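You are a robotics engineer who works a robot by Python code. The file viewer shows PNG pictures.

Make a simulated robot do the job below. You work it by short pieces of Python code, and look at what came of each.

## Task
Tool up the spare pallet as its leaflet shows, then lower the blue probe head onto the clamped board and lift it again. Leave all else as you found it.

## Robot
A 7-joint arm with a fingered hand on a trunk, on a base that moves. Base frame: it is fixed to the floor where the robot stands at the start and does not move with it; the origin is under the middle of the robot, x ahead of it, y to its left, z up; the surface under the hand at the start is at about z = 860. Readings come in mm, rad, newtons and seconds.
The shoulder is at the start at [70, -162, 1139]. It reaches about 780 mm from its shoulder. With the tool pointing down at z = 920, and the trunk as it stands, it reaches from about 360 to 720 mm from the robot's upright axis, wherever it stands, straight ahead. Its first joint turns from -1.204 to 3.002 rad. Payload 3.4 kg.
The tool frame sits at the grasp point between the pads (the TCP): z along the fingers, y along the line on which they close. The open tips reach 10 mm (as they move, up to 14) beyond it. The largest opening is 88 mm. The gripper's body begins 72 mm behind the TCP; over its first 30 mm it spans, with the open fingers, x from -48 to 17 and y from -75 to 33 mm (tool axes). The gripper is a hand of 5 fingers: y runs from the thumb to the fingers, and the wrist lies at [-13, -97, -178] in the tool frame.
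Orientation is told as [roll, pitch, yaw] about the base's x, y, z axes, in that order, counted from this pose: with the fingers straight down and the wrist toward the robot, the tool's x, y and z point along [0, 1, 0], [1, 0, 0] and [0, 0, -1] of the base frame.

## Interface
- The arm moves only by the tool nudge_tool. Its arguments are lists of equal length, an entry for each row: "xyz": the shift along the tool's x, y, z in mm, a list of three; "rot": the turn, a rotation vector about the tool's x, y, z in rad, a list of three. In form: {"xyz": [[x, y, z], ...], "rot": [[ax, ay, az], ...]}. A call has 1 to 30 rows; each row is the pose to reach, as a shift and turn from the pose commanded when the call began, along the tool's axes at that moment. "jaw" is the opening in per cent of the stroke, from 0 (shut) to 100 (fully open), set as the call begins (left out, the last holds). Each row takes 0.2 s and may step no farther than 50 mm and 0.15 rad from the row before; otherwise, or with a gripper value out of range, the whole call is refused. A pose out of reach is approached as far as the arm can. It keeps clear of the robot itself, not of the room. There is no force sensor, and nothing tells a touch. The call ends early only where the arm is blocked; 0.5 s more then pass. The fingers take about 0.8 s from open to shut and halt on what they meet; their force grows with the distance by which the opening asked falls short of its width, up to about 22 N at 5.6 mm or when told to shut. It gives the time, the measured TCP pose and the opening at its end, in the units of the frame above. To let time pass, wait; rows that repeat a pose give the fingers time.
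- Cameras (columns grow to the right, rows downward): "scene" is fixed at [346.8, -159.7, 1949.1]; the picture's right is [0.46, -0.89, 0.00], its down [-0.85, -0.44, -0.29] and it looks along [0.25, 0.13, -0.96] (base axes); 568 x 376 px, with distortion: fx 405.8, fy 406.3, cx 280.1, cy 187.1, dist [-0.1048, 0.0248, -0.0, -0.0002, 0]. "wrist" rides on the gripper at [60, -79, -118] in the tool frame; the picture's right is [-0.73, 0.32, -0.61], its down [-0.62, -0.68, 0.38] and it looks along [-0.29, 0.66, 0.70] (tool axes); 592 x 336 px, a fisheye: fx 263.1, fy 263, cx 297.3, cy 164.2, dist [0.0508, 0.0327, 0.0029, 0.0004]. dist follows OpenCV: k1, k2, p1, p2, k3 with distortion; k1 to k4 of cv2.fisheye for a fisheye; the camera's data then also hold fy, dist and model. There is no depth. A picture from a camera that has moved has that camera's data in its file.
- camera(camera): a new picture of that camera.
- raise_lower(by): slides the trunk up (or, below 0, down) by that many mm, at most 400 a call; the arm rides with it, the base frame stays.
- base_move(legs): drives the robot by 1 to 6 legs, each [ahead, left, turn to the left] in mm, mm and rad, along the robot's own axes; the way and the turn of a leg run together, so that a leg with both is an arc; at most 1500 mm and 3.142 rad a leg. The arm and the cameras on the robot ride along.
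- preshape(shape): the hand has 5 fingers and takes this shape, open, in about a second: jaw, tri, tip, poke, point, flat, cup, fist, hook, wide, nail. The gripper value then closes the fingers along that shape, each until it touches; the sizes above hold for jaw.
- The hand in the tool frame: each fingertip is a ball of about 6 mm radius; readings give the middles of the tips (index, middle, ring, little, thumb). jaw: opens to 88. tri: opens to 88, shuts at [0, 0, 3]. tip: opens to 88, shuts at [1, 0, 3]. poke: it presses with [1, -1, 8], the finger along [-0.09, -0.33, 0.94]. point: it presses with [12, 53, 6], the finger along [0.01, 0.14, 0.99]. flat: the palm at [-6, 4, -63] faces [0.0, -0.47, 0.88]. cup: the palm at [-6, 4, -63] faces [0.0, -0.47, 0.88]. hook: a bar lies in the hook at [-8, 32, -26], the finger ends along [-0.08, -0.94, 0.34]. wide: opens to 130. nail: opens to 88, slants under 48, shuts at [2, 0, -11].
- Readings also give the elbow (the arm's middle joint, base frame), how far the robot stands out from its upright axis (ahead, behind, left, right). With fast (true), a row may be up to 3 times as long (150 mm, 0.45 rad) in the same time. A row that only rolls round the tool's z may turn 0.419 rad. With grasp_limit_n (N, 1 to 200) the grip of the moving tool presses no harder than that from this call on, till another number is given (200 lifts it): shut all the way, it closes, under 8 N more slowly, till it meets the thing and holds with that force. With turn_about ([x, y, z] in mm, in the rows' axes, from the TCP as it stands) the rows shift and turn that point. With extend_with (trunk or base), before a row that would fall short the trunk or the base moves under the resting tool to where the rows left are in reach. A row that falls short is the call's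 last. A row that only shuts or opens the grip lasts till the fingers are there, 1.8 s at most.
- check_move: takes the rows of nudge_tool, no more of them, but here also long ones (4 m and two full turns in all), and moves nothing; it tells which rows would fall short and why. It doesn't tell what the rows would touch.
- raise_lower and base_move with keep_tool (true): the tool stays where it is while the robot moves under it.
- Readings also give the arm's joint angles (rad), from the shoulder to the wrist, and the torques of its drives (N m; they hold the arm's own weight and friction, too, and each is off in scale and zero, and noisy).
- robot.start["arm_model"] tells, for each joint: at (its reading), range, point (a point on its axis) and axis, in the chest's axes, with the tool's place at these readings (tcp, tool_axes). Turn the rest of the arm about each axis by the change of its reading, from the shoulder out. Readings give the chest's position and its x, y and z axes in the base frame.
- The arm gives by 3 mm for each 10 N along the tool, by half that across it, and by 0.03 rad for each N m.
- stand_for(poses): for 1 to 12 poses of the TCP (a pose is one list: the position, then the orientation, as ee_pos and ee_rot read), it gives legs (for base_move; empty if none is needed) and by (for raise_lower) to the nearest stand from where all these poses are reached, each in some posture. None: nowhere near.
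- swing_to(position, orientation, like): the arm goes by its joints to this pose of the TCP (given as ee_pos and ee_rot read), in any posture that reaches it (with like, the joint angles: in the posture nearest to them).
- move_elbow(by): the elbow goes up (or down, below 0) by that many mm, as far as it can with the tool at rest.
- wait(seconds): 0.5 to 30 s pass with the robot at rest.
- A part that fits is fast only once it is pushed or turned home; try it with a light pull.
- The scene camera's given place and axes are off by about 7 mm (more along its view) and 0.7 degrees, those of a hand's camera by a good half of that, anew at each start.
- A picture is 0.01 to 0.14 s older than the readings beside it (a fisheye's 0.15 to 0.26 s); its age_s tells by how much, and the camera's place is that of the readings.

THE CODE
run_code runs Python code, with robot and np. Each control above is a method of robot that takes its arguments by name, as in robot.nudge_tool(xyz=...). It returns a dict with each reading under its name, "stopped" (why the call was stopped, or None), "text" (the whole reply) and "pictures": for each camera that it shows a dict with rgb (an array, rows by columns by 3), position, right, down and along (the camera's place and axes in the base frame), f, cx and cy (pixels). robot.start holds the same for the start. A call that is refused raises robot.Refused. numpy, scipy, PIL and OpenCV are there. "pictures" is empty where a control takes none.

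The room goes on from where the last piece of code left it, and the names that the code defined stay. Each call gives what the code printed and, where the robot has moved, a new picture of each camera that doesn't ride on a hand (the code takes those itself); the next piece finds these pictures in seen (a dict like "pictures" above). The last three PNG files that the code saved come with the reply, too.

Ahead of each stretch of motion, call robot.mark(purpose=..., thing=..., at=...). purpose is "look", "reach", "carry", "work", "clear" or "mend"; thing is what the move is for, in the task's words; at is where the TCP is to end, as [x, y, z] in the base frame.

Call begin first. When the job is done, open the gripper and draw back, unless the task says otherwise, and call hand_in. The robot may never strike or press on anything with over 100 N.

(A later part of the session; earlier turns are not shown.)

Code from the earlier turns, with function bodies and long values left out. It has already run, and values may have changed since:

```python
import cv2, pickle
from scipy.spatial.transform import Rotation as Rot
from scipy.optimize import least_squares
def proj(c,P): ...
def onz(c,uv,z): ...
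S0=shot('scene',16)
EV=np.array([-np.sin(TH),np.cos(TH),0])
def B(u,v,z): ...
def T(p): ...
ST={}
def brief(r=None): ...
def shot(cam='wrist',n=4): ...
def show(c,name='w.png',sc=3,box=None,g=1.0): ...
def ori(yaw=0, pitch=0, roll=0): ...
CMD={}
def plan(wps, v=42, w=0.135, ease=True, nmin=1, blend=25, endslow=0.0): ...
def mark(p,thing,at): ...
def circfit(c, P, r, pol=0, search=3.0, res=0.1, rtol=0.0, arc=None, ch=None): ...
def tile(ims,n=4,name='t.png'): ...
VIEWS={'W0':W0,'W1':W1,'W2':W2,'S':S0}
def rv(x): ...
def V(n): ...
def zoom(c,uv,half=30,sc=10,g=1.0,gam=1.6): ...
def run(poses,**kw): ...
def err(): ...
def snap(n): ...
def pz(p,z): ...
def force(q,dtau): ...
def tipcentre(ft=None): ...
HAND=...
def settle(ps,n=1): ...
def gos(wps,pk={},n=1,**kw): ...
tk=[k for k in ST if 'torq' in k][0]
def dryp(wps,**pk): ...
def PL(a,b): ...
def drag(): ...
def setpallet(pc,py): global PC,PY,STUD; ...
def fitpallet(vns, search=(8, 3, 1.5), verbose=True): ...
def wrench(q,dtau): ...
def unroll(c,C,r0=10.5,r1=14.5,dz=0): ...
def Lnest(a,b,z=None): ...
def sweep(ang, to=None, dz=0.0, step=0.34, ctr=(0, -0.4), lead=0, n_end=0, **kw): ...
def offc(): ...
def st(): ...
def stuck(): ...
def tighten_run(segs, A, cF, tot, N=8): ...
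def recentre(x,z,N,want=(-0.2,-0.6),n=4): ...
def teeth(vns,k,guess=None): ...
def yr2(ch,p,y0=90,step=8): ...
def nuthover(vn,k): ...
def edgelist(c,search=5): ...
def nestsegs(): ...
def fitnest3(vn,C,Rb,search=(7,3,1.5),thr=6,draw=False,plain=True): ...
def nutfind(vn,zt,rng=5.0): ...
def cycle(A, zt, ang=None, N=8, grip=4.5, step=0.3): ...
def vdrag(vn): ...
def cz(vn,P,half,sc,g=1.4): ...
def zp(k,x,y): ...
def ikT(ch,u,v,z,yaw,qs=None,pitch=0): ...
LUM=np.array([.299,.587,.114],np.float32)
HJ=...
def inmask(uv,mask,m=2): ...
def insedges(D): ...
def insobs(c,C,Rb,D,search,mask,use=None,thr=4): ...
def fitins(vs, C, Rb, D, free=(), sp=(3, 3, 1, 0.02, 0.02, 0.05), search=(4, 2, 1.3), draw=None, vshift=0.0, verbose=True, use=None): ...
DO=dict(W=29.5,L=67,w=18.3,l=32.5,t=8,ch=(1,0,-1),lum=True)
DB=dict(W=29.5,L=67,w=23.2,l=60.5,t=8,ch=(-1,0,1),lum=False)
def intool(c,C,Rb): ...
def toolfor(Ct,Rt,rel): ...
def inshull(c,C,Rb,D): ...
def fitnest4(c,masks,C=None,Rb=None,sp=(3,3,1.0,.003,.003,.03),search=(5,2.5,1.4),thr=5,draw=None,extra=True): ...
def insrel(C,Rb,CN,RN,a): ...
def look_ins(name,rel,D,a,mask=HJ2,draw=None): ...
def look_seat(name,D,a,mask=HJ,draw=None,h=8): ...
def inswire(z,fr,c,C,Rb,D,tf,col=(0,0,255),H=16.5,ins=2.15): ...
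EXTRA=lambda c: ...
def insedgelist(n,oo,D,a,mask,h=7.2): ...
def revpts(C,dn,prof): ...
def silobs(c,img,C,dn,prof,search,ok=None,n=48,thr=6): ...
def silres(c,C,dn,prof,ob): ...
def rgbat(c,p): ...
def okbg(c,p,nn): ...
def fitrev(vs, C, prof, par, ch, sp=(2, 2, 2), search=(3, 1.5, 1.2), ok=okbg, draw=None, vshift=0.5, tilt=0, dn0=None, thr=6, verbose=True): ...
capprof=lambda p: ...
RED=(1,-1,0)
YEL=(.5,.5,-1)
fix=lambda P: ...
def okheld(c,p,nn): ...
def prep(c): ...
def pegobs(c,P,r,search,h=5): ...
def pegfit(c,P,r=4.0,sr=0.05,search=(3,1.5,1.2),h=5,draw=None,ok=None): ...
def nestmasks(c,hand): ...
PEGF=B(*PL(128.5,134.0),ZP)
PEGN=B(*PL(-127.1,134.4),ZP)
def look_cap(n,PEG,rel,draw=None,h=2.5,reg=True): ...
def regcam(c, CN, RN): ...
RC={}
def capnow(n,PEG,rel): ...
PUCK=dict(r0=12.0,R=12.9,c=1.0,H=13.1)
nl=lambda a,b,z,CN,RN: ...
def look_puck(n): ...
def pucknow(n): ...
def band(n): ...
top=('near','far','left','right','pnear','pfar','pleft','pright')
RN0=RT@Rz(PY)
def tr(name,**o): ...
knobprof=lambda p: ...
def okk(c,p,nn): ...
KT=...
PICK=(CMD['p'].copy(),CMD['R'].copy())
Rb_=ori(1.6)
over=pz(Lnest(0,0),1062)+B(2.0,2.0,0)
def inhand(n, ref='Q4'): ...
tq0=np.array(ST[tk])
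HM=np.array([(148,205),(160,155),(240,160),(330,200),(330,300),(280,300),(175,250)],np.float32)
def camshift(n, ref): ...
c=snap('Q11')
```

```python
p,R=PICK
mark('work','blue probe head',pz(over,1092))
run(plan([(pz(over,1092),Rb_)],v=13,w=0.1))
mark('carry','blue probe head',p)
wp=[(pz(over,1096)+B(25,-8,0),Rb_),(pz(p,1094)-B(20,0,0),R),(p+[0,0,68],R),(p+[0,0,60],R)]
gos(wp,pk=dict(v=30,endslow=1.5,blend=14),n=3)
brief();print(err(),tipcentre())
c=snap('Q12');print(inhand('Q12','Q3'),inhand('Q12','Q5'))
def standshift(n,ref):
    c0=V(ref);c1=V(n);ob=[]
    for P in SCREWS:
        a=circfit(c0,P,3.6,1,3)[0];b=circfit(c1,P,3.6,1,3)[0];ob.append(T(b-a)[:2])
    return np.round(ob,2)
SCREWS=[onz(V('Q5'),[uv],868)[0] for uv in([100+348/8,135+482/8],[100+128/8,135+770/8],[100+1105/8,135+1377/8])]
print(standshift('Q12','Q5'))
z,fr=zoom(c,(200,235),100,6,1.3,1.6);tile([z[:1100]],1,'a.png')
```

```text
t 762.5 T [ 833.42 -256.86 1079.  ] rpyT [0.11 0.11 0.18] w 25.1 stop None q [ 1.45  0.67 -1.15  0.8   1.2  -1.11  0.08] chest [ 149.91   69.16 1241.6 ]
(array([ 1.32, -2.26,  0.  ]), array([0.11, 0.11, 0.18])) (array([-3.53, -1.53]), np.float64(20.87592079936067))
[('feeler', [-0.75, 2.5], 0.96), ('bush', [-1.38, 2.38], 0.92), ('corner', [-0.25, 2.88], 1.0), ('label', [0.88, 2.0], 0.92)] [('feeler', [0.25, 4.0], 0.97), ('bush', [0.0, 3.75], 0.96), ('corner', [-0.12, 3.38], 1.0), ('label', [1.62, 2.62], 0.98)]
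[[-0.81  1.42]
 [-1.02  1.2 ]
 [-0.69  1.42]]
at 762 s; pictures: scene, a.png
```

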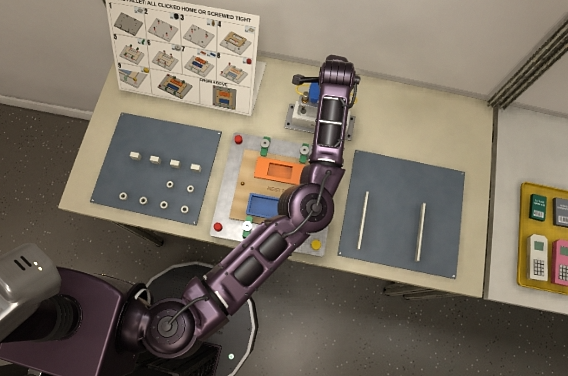

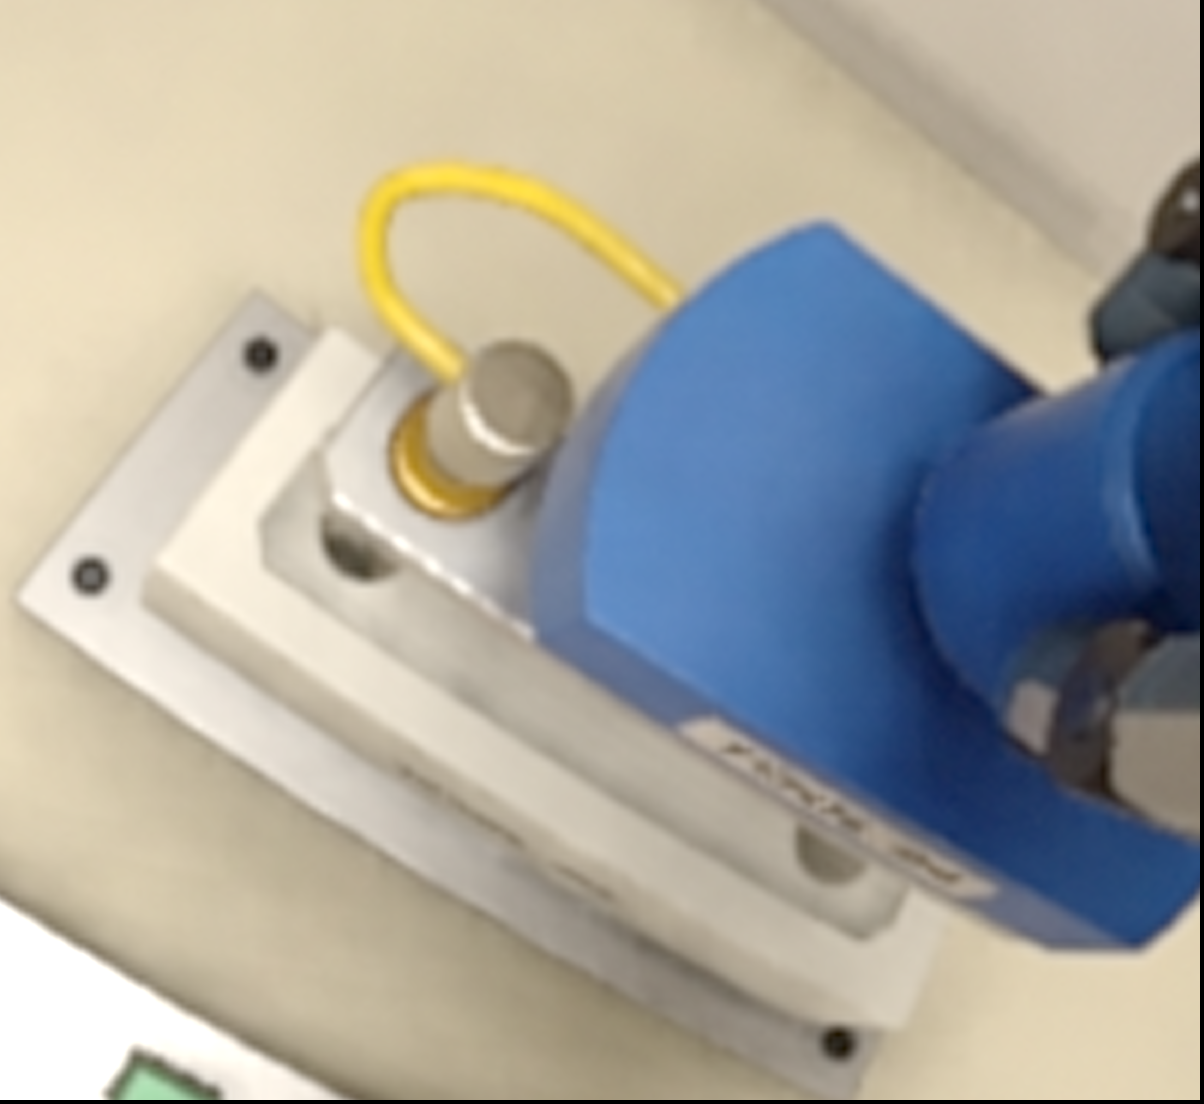

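```python
c3=V('Q3')
PATCH=[((186.5,199),952,9,'l'),((172,211),925,8,'l'),((237.5,171),986,8,'b'),((196,233),986,7,'l'),((219,255),977,7,'l'),((259,278),977,7,'l'),((290,289),986,7,'b'),((168,165),950,9,'y'),((212,182),975,7,'y'),((287,207),1032,9,'l')]
CHN=dict(l=LUM,b=np.array([-1,0,1],np.float32),y=np.array([.5,.5,-1],np.float32))
PP=[onz(c3,[uv],z)[0] for uv,z,h,k in PATCH];HC=pz(KT,1016)
SC3=[circfit(c3,P,3.6,1,3)[0] for P in SCREWS]
def headpose(n):
    c=V(n);up=lambda I:cv2.resize(I,None,fx=8,fy=8,interpolation=cv2.INTER_CUBIC);ob=[]
    for (uv,z,h,k),P in zip(PATCH,PP):
        x,y=np.round(uv).astype(int);A=(c3['rgbf']@CHN[k])[y-h:y+h+1,x-h:x+h+1];Bm=(c['rgbf']@CHN[k])[y-h-7:y+h+8,x-h-7:x+h+8]
        m=cv2.matchTemplate(up(Bm),up(A),cv2.TM_CCOEFF_NORMED);_,v,_,l=cv2.minMaxLoc(m)
        if v>0.85: ob.append((P,np.array(uv)+np.array(l)/8-7))
    def res(x): return np.r_[np.concatenate([proj(c3,HC+x[:3]+rv(x[3:]/1000)@(P-HC))[0]-u for P,u in ob])/0.25,x[:3]/[3,3,1],x[3:]/30]
    r=least_squares(res,np.zeros(6),loss='soft_l1');x=r.x
    M=c['tR']@c3['tR'].T;f=lambda P:c['tp']+M@(HC+x[:3]+rv(x[3:]/1000)@(P-HC)-c3['tp'])
    sh=np.mean([circfit(c,P,3.6,1,3)[0]-P for P in SC3],0)
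    print(n,'n',len(ob),'res',round(float(np.median(np.abs(r.fun[:-6])))*.25,2),'inhand',T(x[:3]),np.degrees(T(x[3:]/1000)),'stand shift',T(sh))
    out={}
    for k,P in dict(knob=pz(KT,1016),plate=pz(KT,912),plateL=pz(KT,912)+52.5*EV,plateR=pz(KT,912)-52.5*EV,tipL=pz(KT,868)+52.5*EV,tipR=pz(KT,868)-52.5*EV).items(): out[k]=T(f(P)-P-sh)
    print({k:v.round(1).tolist() for k,v in out.items()})
    return out,M@rv(x[3:]/1000)
for n in['Q2','Q4','Q5','Q12']: hp,HR=headpose(n)
```

```text
Q2 n 9 res 0.12 inhand [1.06 0.6  0.13] [-0.22  0.85 -0.28] stand shift [-0.37  0.11  0.  ]
{'knob': [1.2, 0.0, 0.0], 'plate': [-0.4, -0.4, 0.0], 'plateL': [-0.1, -0.4, -0.2], 'plateR': [-0.6, -0.4, 0.2], 'tipL': [-0.7, -0.5, -0.2], 'tipR': [-1.3, -0.5, 0.3]}
Q4 n 10 res 0.08 inhand [ 0.57 -0.18 -0.41] [ 1.27  0.92 -0.54] stand shift [-0.34 -0.58  0.  ]
{'knob': [0.4, -0.5, 21.8], 'plate': [-1.2, 1.8, 21.8], 'plateL': [-0.9, 1.8, 23.0], 'plateR': [-1.6, 1.8, 20.7], 'tipL': [-1.6, 2.8, 23.0], 'tipR': [-2.3, 2.8, 20.7]}
Q5 n 10 res 0.07 inhand [ 0.6  -0.17 -0.58] [ 1.11  0.84 -0.62] stand shift [ 0.85 -1.58  0.  ]
{'knob': [-0.8, -0.2, 67.2], 'plate': [-2.3, 1.8, 67.3], 'plateL': [-1.7, 1.8, 68.2], 'plateR': [-2.9, 1.8, 66.3], 'tipL': [-2.4, 2.6, 68.3], 'tipR': [-3.5, 2.6, 66.3]}
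Q12 n 9 res 0.11 inhand [ 0.7  -2.16 -2.42] [1.14 1.68 0.29] stand shift [ 0.02 -0.21  0.  ]
{'knob': [1.2, -3.3, 57.4], 'plate': [-1.9, -1.0, 57.5], 'plateL': [-2.3, -1.0, 58.7], 'plateR': [-1.5, -1.0, 56.3], 'tipL': [-3.7, -0.0, 58.7], 'tipR': [-2.9, 0.0, 56.4]}
at 762 s; pictures: none, as the robot has not moved
```

```python
def aim(hp,HR,dz,gain=0.8):
    dR=rv(-gain*Rot.from_matrix(HR).as_rotvec());Pn=pz(KT,912)+B(*hp['plate'])
    Pt=pz(KT,912+dz)+B(-0.3,-0.3,0)
    return Pt+dR@(CMD['p']-Pn),dR@CMD['R']
p1,R1_=aim(hp,HR,52);p2,_=aim(hp,HR,13);print(T(p1-CMD['p']))
tq0=np.array(ST[tk])
run(settle([(p1+[0,0,2],R1_),(p1,R1_)]+[(p1+(p2-p1)*f,R1_) for f in(.12,.28,.48,.7,.88,1)],2))
brief();print(err(),force(ST['joint angles'],np.array(ST[tk])-tq0))
c=snap('Q13');hp,HR=headpose('Q13')
z,fr=zoom(c,(200,235),100,6,1.3,1.6);tile([z[:1100]],1,'a.png')
```

```text
[-1.    2.6  -5.53]
t 764.6 T [ 831.41 -251.97 1035.5 ] rpyT [-0.97 -1.32 -0.27] w 24.7 stop None q [ 1.34  0.7  -1.15  0.89  1.14 -1.01  0.17] chest [ 150.03   69.23 1241.6 ]
(array([0.31, 0.03, 1.03]), array([0.04, 0.07, 0.09])) [ 1.    0.76 -1.93]
Q13 n 9 res 0.09 inhand [ 0.36 -2.11 -2.33] [ 1.65  1.15 -0.5 ] stand shift [ 0.   -0.31  0.  ]
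{'knob': [-0.7, 0.3, 12.8], 'plate': [0.1, 1.6, 12.8], 'plateL': [0.8, 1.6, 13.5], 'plateR': [-0.6, 1.7, 12.2], 'tipL': [1.1, 2.2, 13.5], 'tipR': [-0.3, 2.2, 12.2]}
at 765 s; pictures: scene, a.png
```

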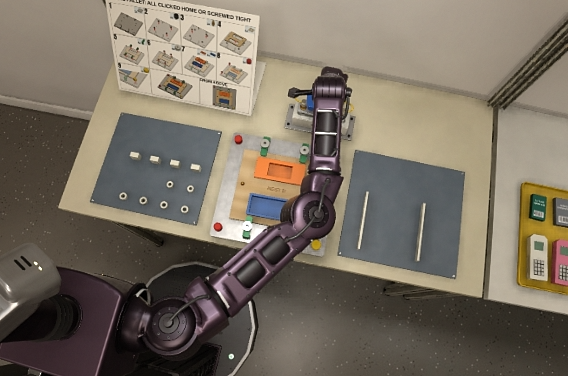

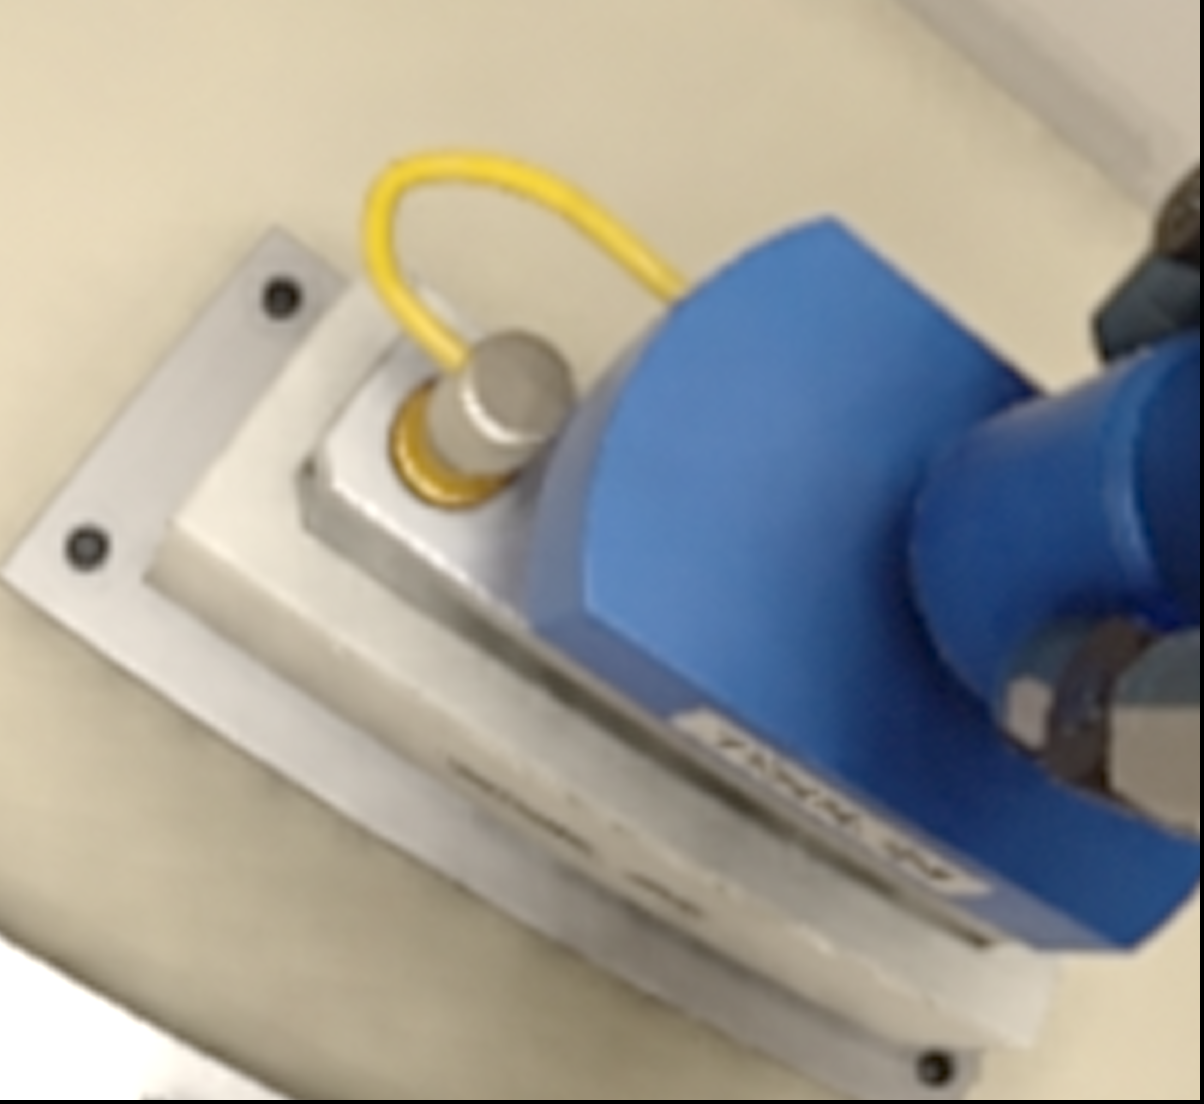

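```python
p1,R1_=aim(hp,HR,11.5,gain=0.7);print(T(p1-CMD['p']));tq0=np.array(ST[tk])
run(settle([(p1-[0,0,d],R1_) for d in(0,1.5,4,7,10,12.5,14)],2))
brief();print(err(),force(ST['joint angles'],np.array(ST[tk])-tq0))
c=snap('Q14');hp,HR=headpose('Q14')
tile([zoom(V(n),(190,225),70,6,1.3,1.6)[0] for n in['Q3','Q14']],2,'a.png')
```

```text
[ 0.16 -0.97 -1.36]
t 766.5 T [ 830.39 -253.87 1021.5 ] rpyT [-1.43 -1.09  0.13] w 25.0 stop None q [ 1.32  0.69 -1.15  0.86  1.14 -0.98  0.14] chest [ 148.68   71.14 1242.2 ]
(array([-0.87, -0.9 ,  2.39]), array([ 0.09,  0.  , -0.04])) [-0.38 -0.94  5.86]
Q14 n 10 res 0.08 inhand [ 0.26 -1.96 -2.06] [ 1.53  0.58 -0.53] stand shift [-0.35 -1.37  0.  ]
{'knob': [-1.5, -0.2, 0.3], 'plate': [-0.3, -0.2, 0.3], 'plateL': [0.1, -0.2, 0.3], 'plateR': [-0.6, -0.2, 0.3], 'tipL': [0.6, -0.2, 0.3], 'tipR': [-0.1, -0.2, 0.3]}
at 767 s; pictures: scene, a.png
```

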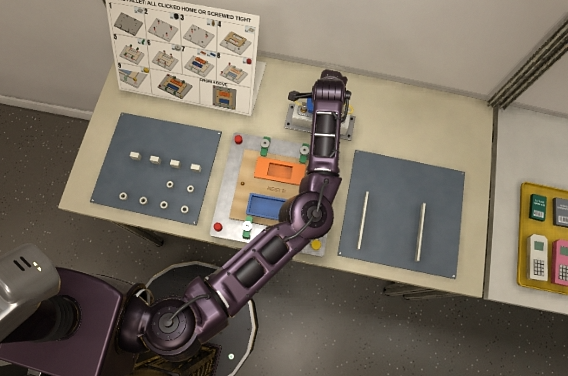

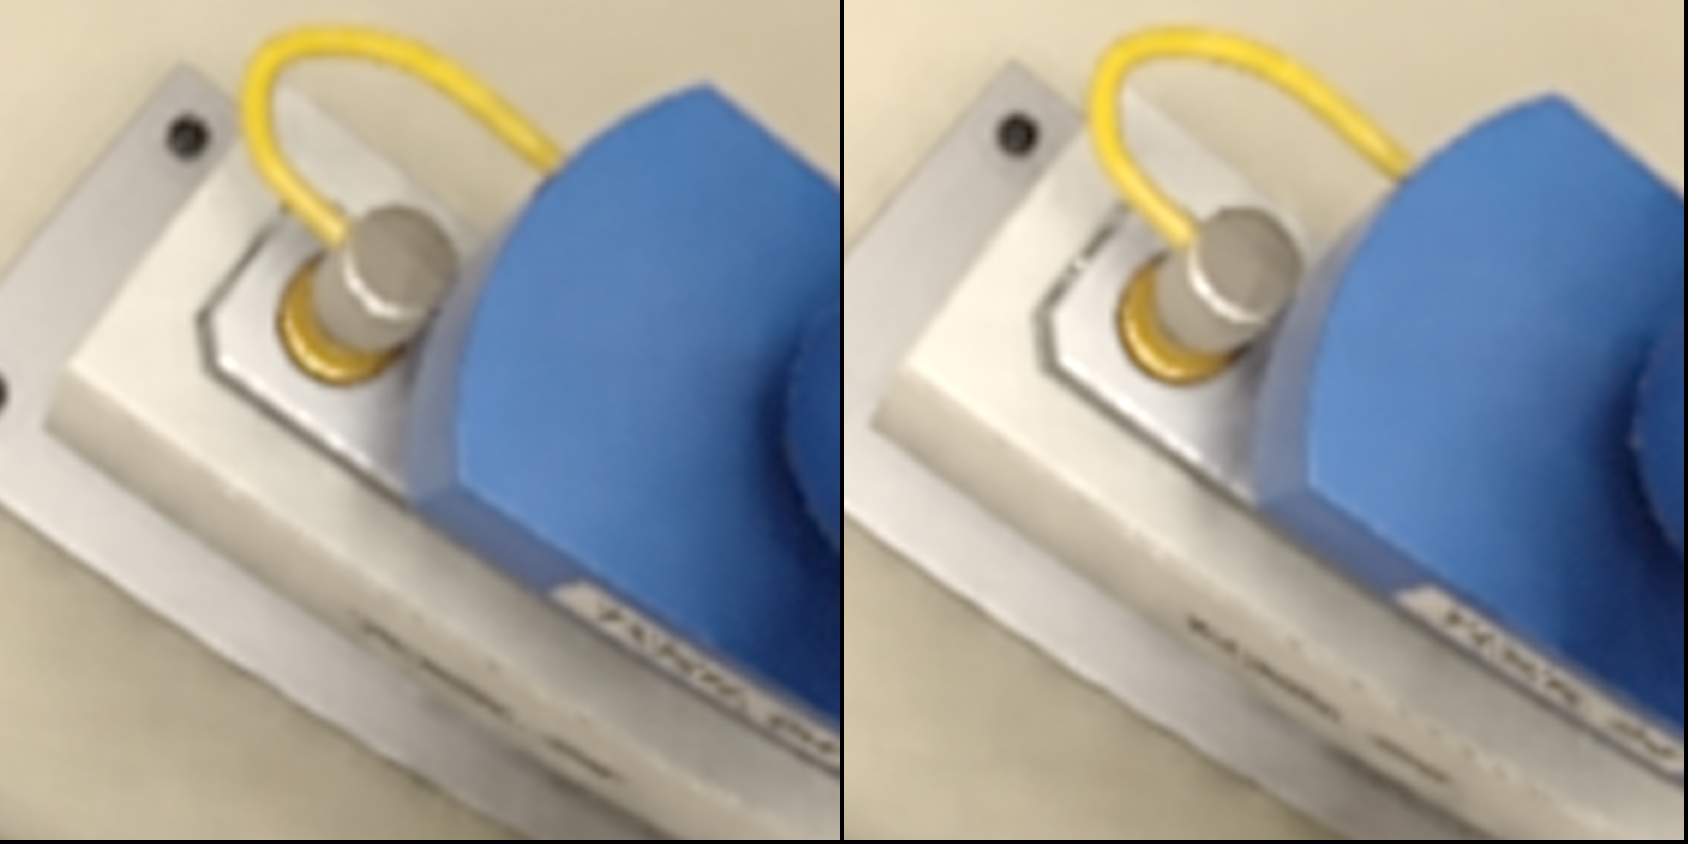

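```python
p,R=CMD['p'].copy(),CMD['R'].copy();end=B(540,-400,1075)
mark('clear','blue probe head',end)
run([(p+[0,0,1.5],R),(p+[0,0,2.5],R),(p+[0,0,4],R)],jaw=75,grasp_limit_n=20)
wp=[(pz(p,1072),R),(B(740,-290,1085),ori(8)),(end,ori(35))];print(dryp(wp)[:80])
gos(wp,pk=dict(v=38,blend=18),n=2,jaw=100)
brief()
c=snap('Z1');show(c,'a.png',3)
VIEWS['Sz']=shot('scene',12);show(V('Sz'),'s.png',3)
```

```text
every row is in reach
fingertips at the last pose, as now bent (base frame): [[6
t 772.0 T [ 539.29 -400.63 1076.  ] rpyT [-0.11 -0.11 35.08] w 87.8 stop None q [ 1.01  1.7  -1.04  1.53  2.12 -1.1  -0.88] chest [ 147.02   69.21 1236.8 ]
at 772 s; pictures: scene, a.png, s.png
```

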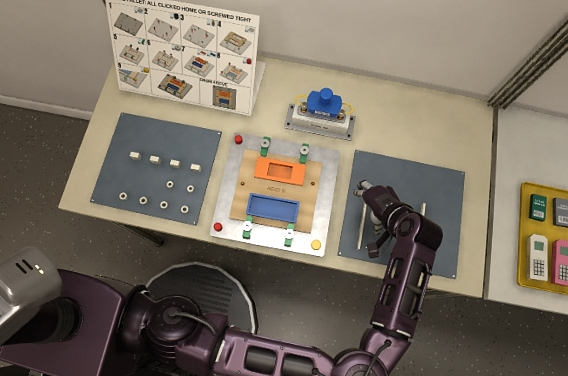

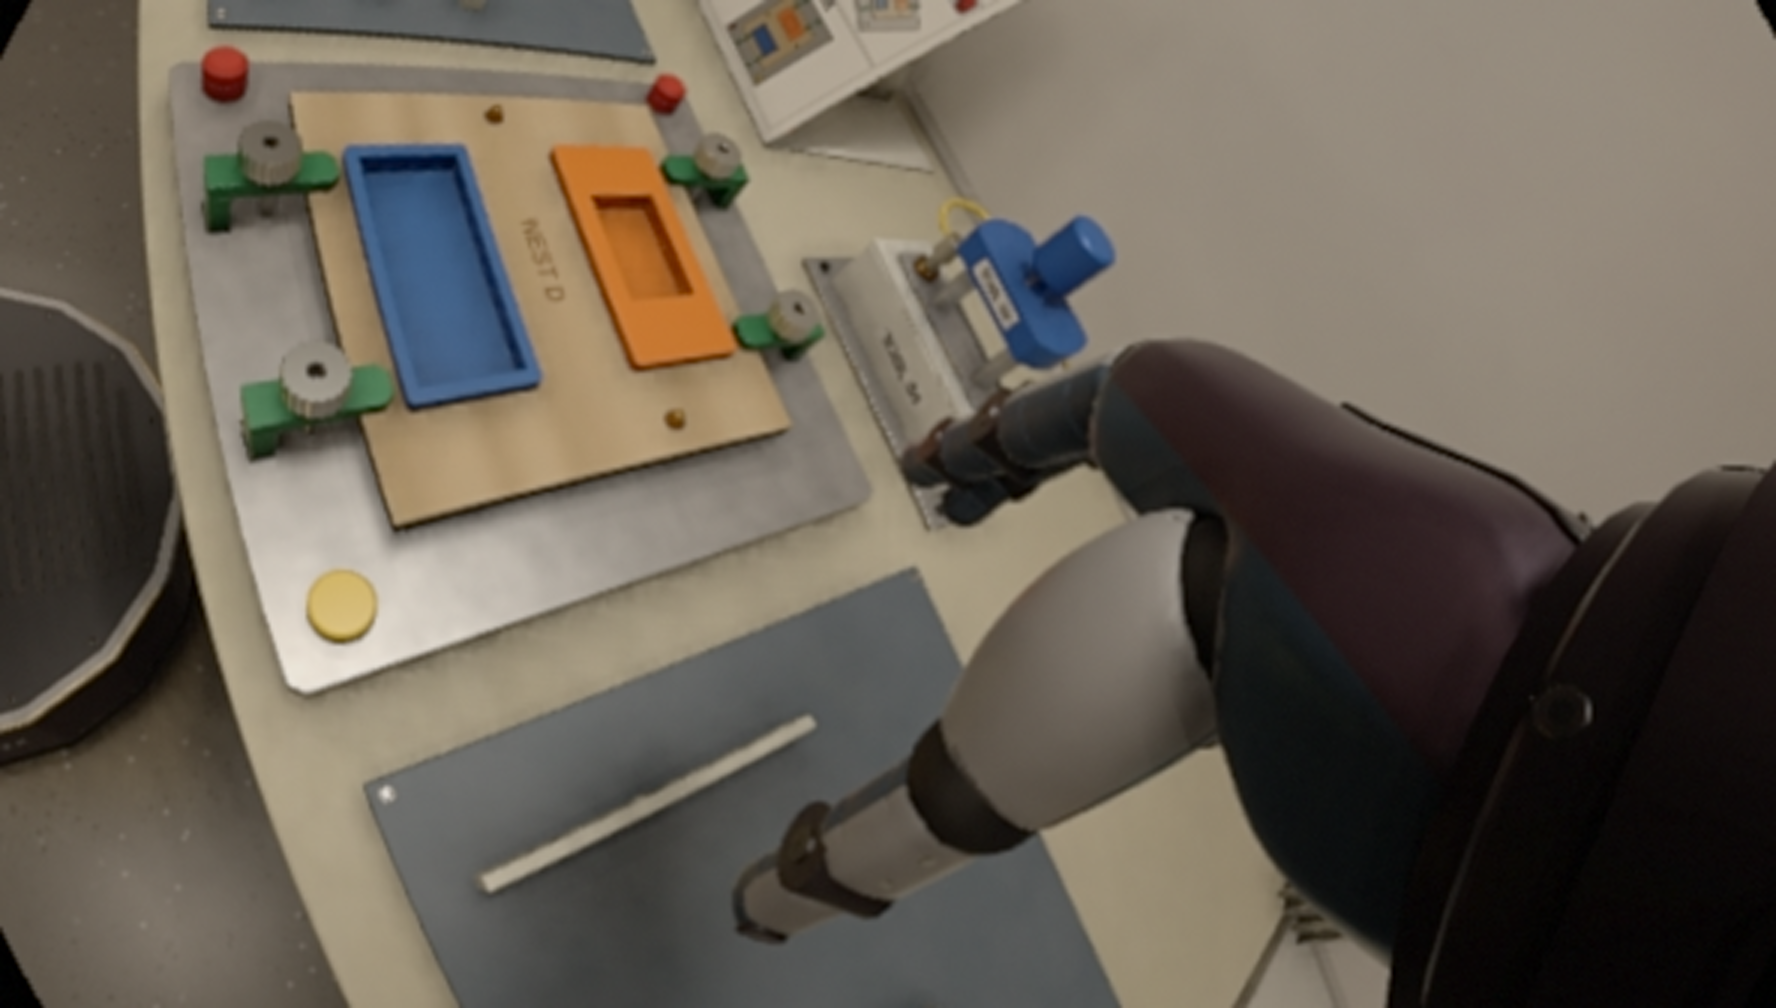

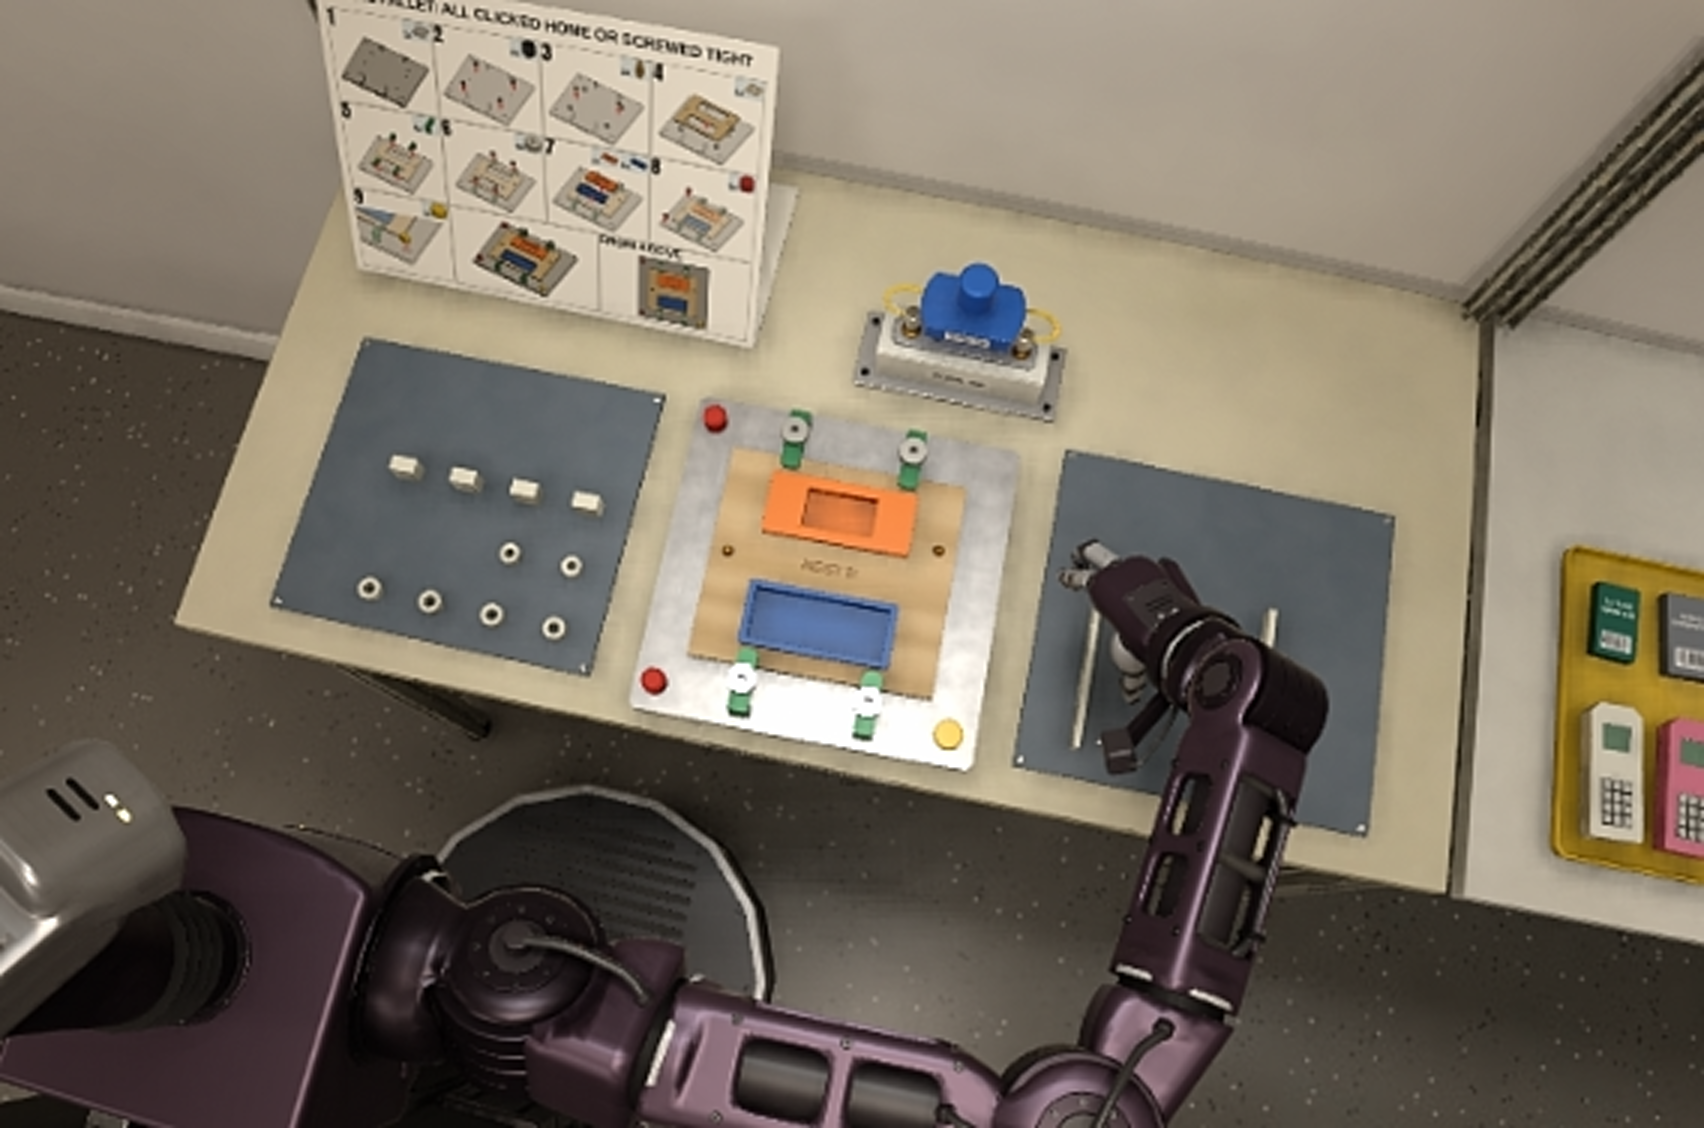

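```python
c=V('Z1');CN,RN=fitnest4(c,nestmasks(c,HJ),sp=(3,3,1,.002,.002,.01));RC['Z1']=regcam(c,CN,RN)
c=V('Q10');CN,RN=fitnest4(c,nestmasks(c,HAND)+[HM],sp=(3,3,1,.002,.002,.01));RC['Q10']=regcam(c,CN,RN)
c=V('Q6');CN,RN=fitnest4(c,nestmasks(c,HAND)+[HM],sp=(3,3,1,.002,.002,.01));RC['Q6']=regcam(c,CN,RN)
for nm,P in[('far cap',PEGF),('near cap',PEGN)]:
    print(nm,end=' ');fitrev([RC[n] for n in('Z1','Q10','Q6')],P+[0,0,19.4],capprof,dict(r0=(7.9,.01),R=(10.7,.3),c=(2.83,.01),H=(19.3,.3)),RED,sp=(2,2,2),ok=None,vshift=0.3,tilt=0.02)
print('puck',end=' ');fitrev([RC['Z1'],RC['Q0'],V('M17')],B(472,-316,886.5),capprof,dict(fix(PUCK),H=(10,2)),YEL,sp=(2,2,2),ok=None,vshift=0.3)
for D,a in[(DO,52.45),(DB,-52.45)]:
    C,Rb,_=fitins([(RC['Z1'],HJ),(RC['Q0'],HAND)],Lnest(a,0)+[0,0,7.2],RN0,D,sp=(2,2,3,.03,.03,.02),use=top,vshift=0.15,verbose=False);print('insert over nest',RN0.T@(C-Lnest(a,0)),np.degrees(Rot.from_matrix(RN0.T@Rb).as_euler('xyz')))
A=S0['rgbf'];Bz=VIEWS['Sz']['rgbf'];Bz=Bz*np.median(A/np.maximum(Bz,1),axis=(0,1))
df=np.clip(np.abs(A-Bz).max(2)*4,0,255).astype(np.uint8)
tile([cv2.resize(S0['rgb'],None,fx=1.5,fy=1.5),cv2.resize(np.dstack([df]*3),None,fx=1.5,fy=1.5)],2)
```

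```text
nest [ 592.04 -181.06  896.89] rpy [0.01 0.01 2.28] n 42 med 0.07 sd [0.19 0.2  0.34] [0.08 0.09 0.08]
nest [ 592.73 -181.67  897.58] rpy [ 0.01 -0.    2.42] n 19 med 0.08 sd [0.25 0.11 0.33] [0.11 0.11 0.1 ]
nest [ 593.34 -180.47  897.32] rpy [-0.02  0.01  2.45] n 19 med 0.05 sd [0.25 0.12 0.36] [0.11 0.11 0.11]
far cap top [715.56 -41.69 897.67] axis [-0.01  0.   -1.  ] {'r0': 7.9, 'R': 9.99, 'c': 2.83, 'H': 18.74} [(48, 0.31), (48, 0.15), (48, 0.1)]
near cap top [459.99 -50.32 896.43] axis [-0.01  0.03 -1.  ] {'r0': 7.9, 'R': 10.07, 'c': 2.83, 'H': 18.55} [(48, 0.17), (22, 0.33), (27, 0.32)]
puck top [ 472.03 -315.86  886.63] axis [ 0.  0. -1.] {'r0': 12.0, 'R': 12.89, 'c': 1.0, 'H': 9.45} [(48, 0.45), (42, 0.17), (43, 0.18)]
insert over nest [-0.73  0.42  8.08] [-0.23  0.32 -0.09]
insert over nest [-0.36  0.03  7.99] [-0.17  0.35  0.02]
at 772 s; pictures: t.png
```

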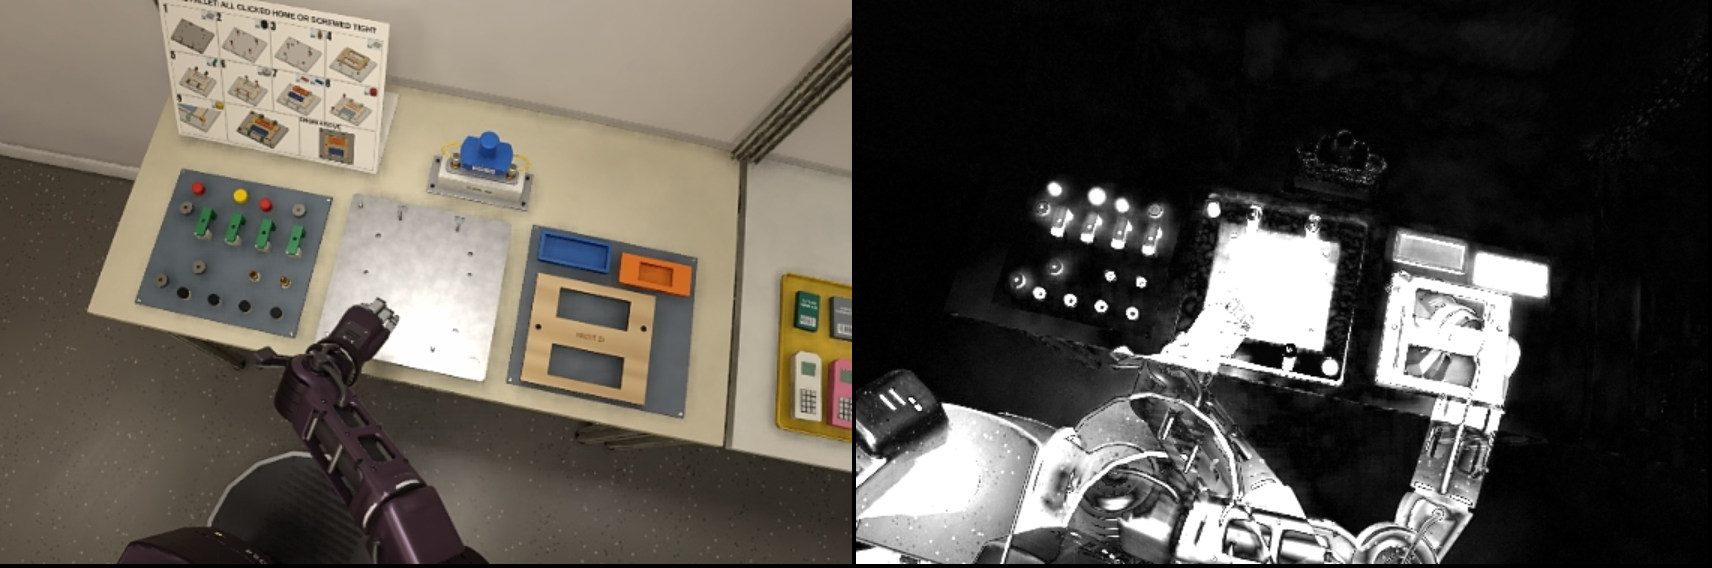

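Request:
hand_in()

```text
Handed in.
```

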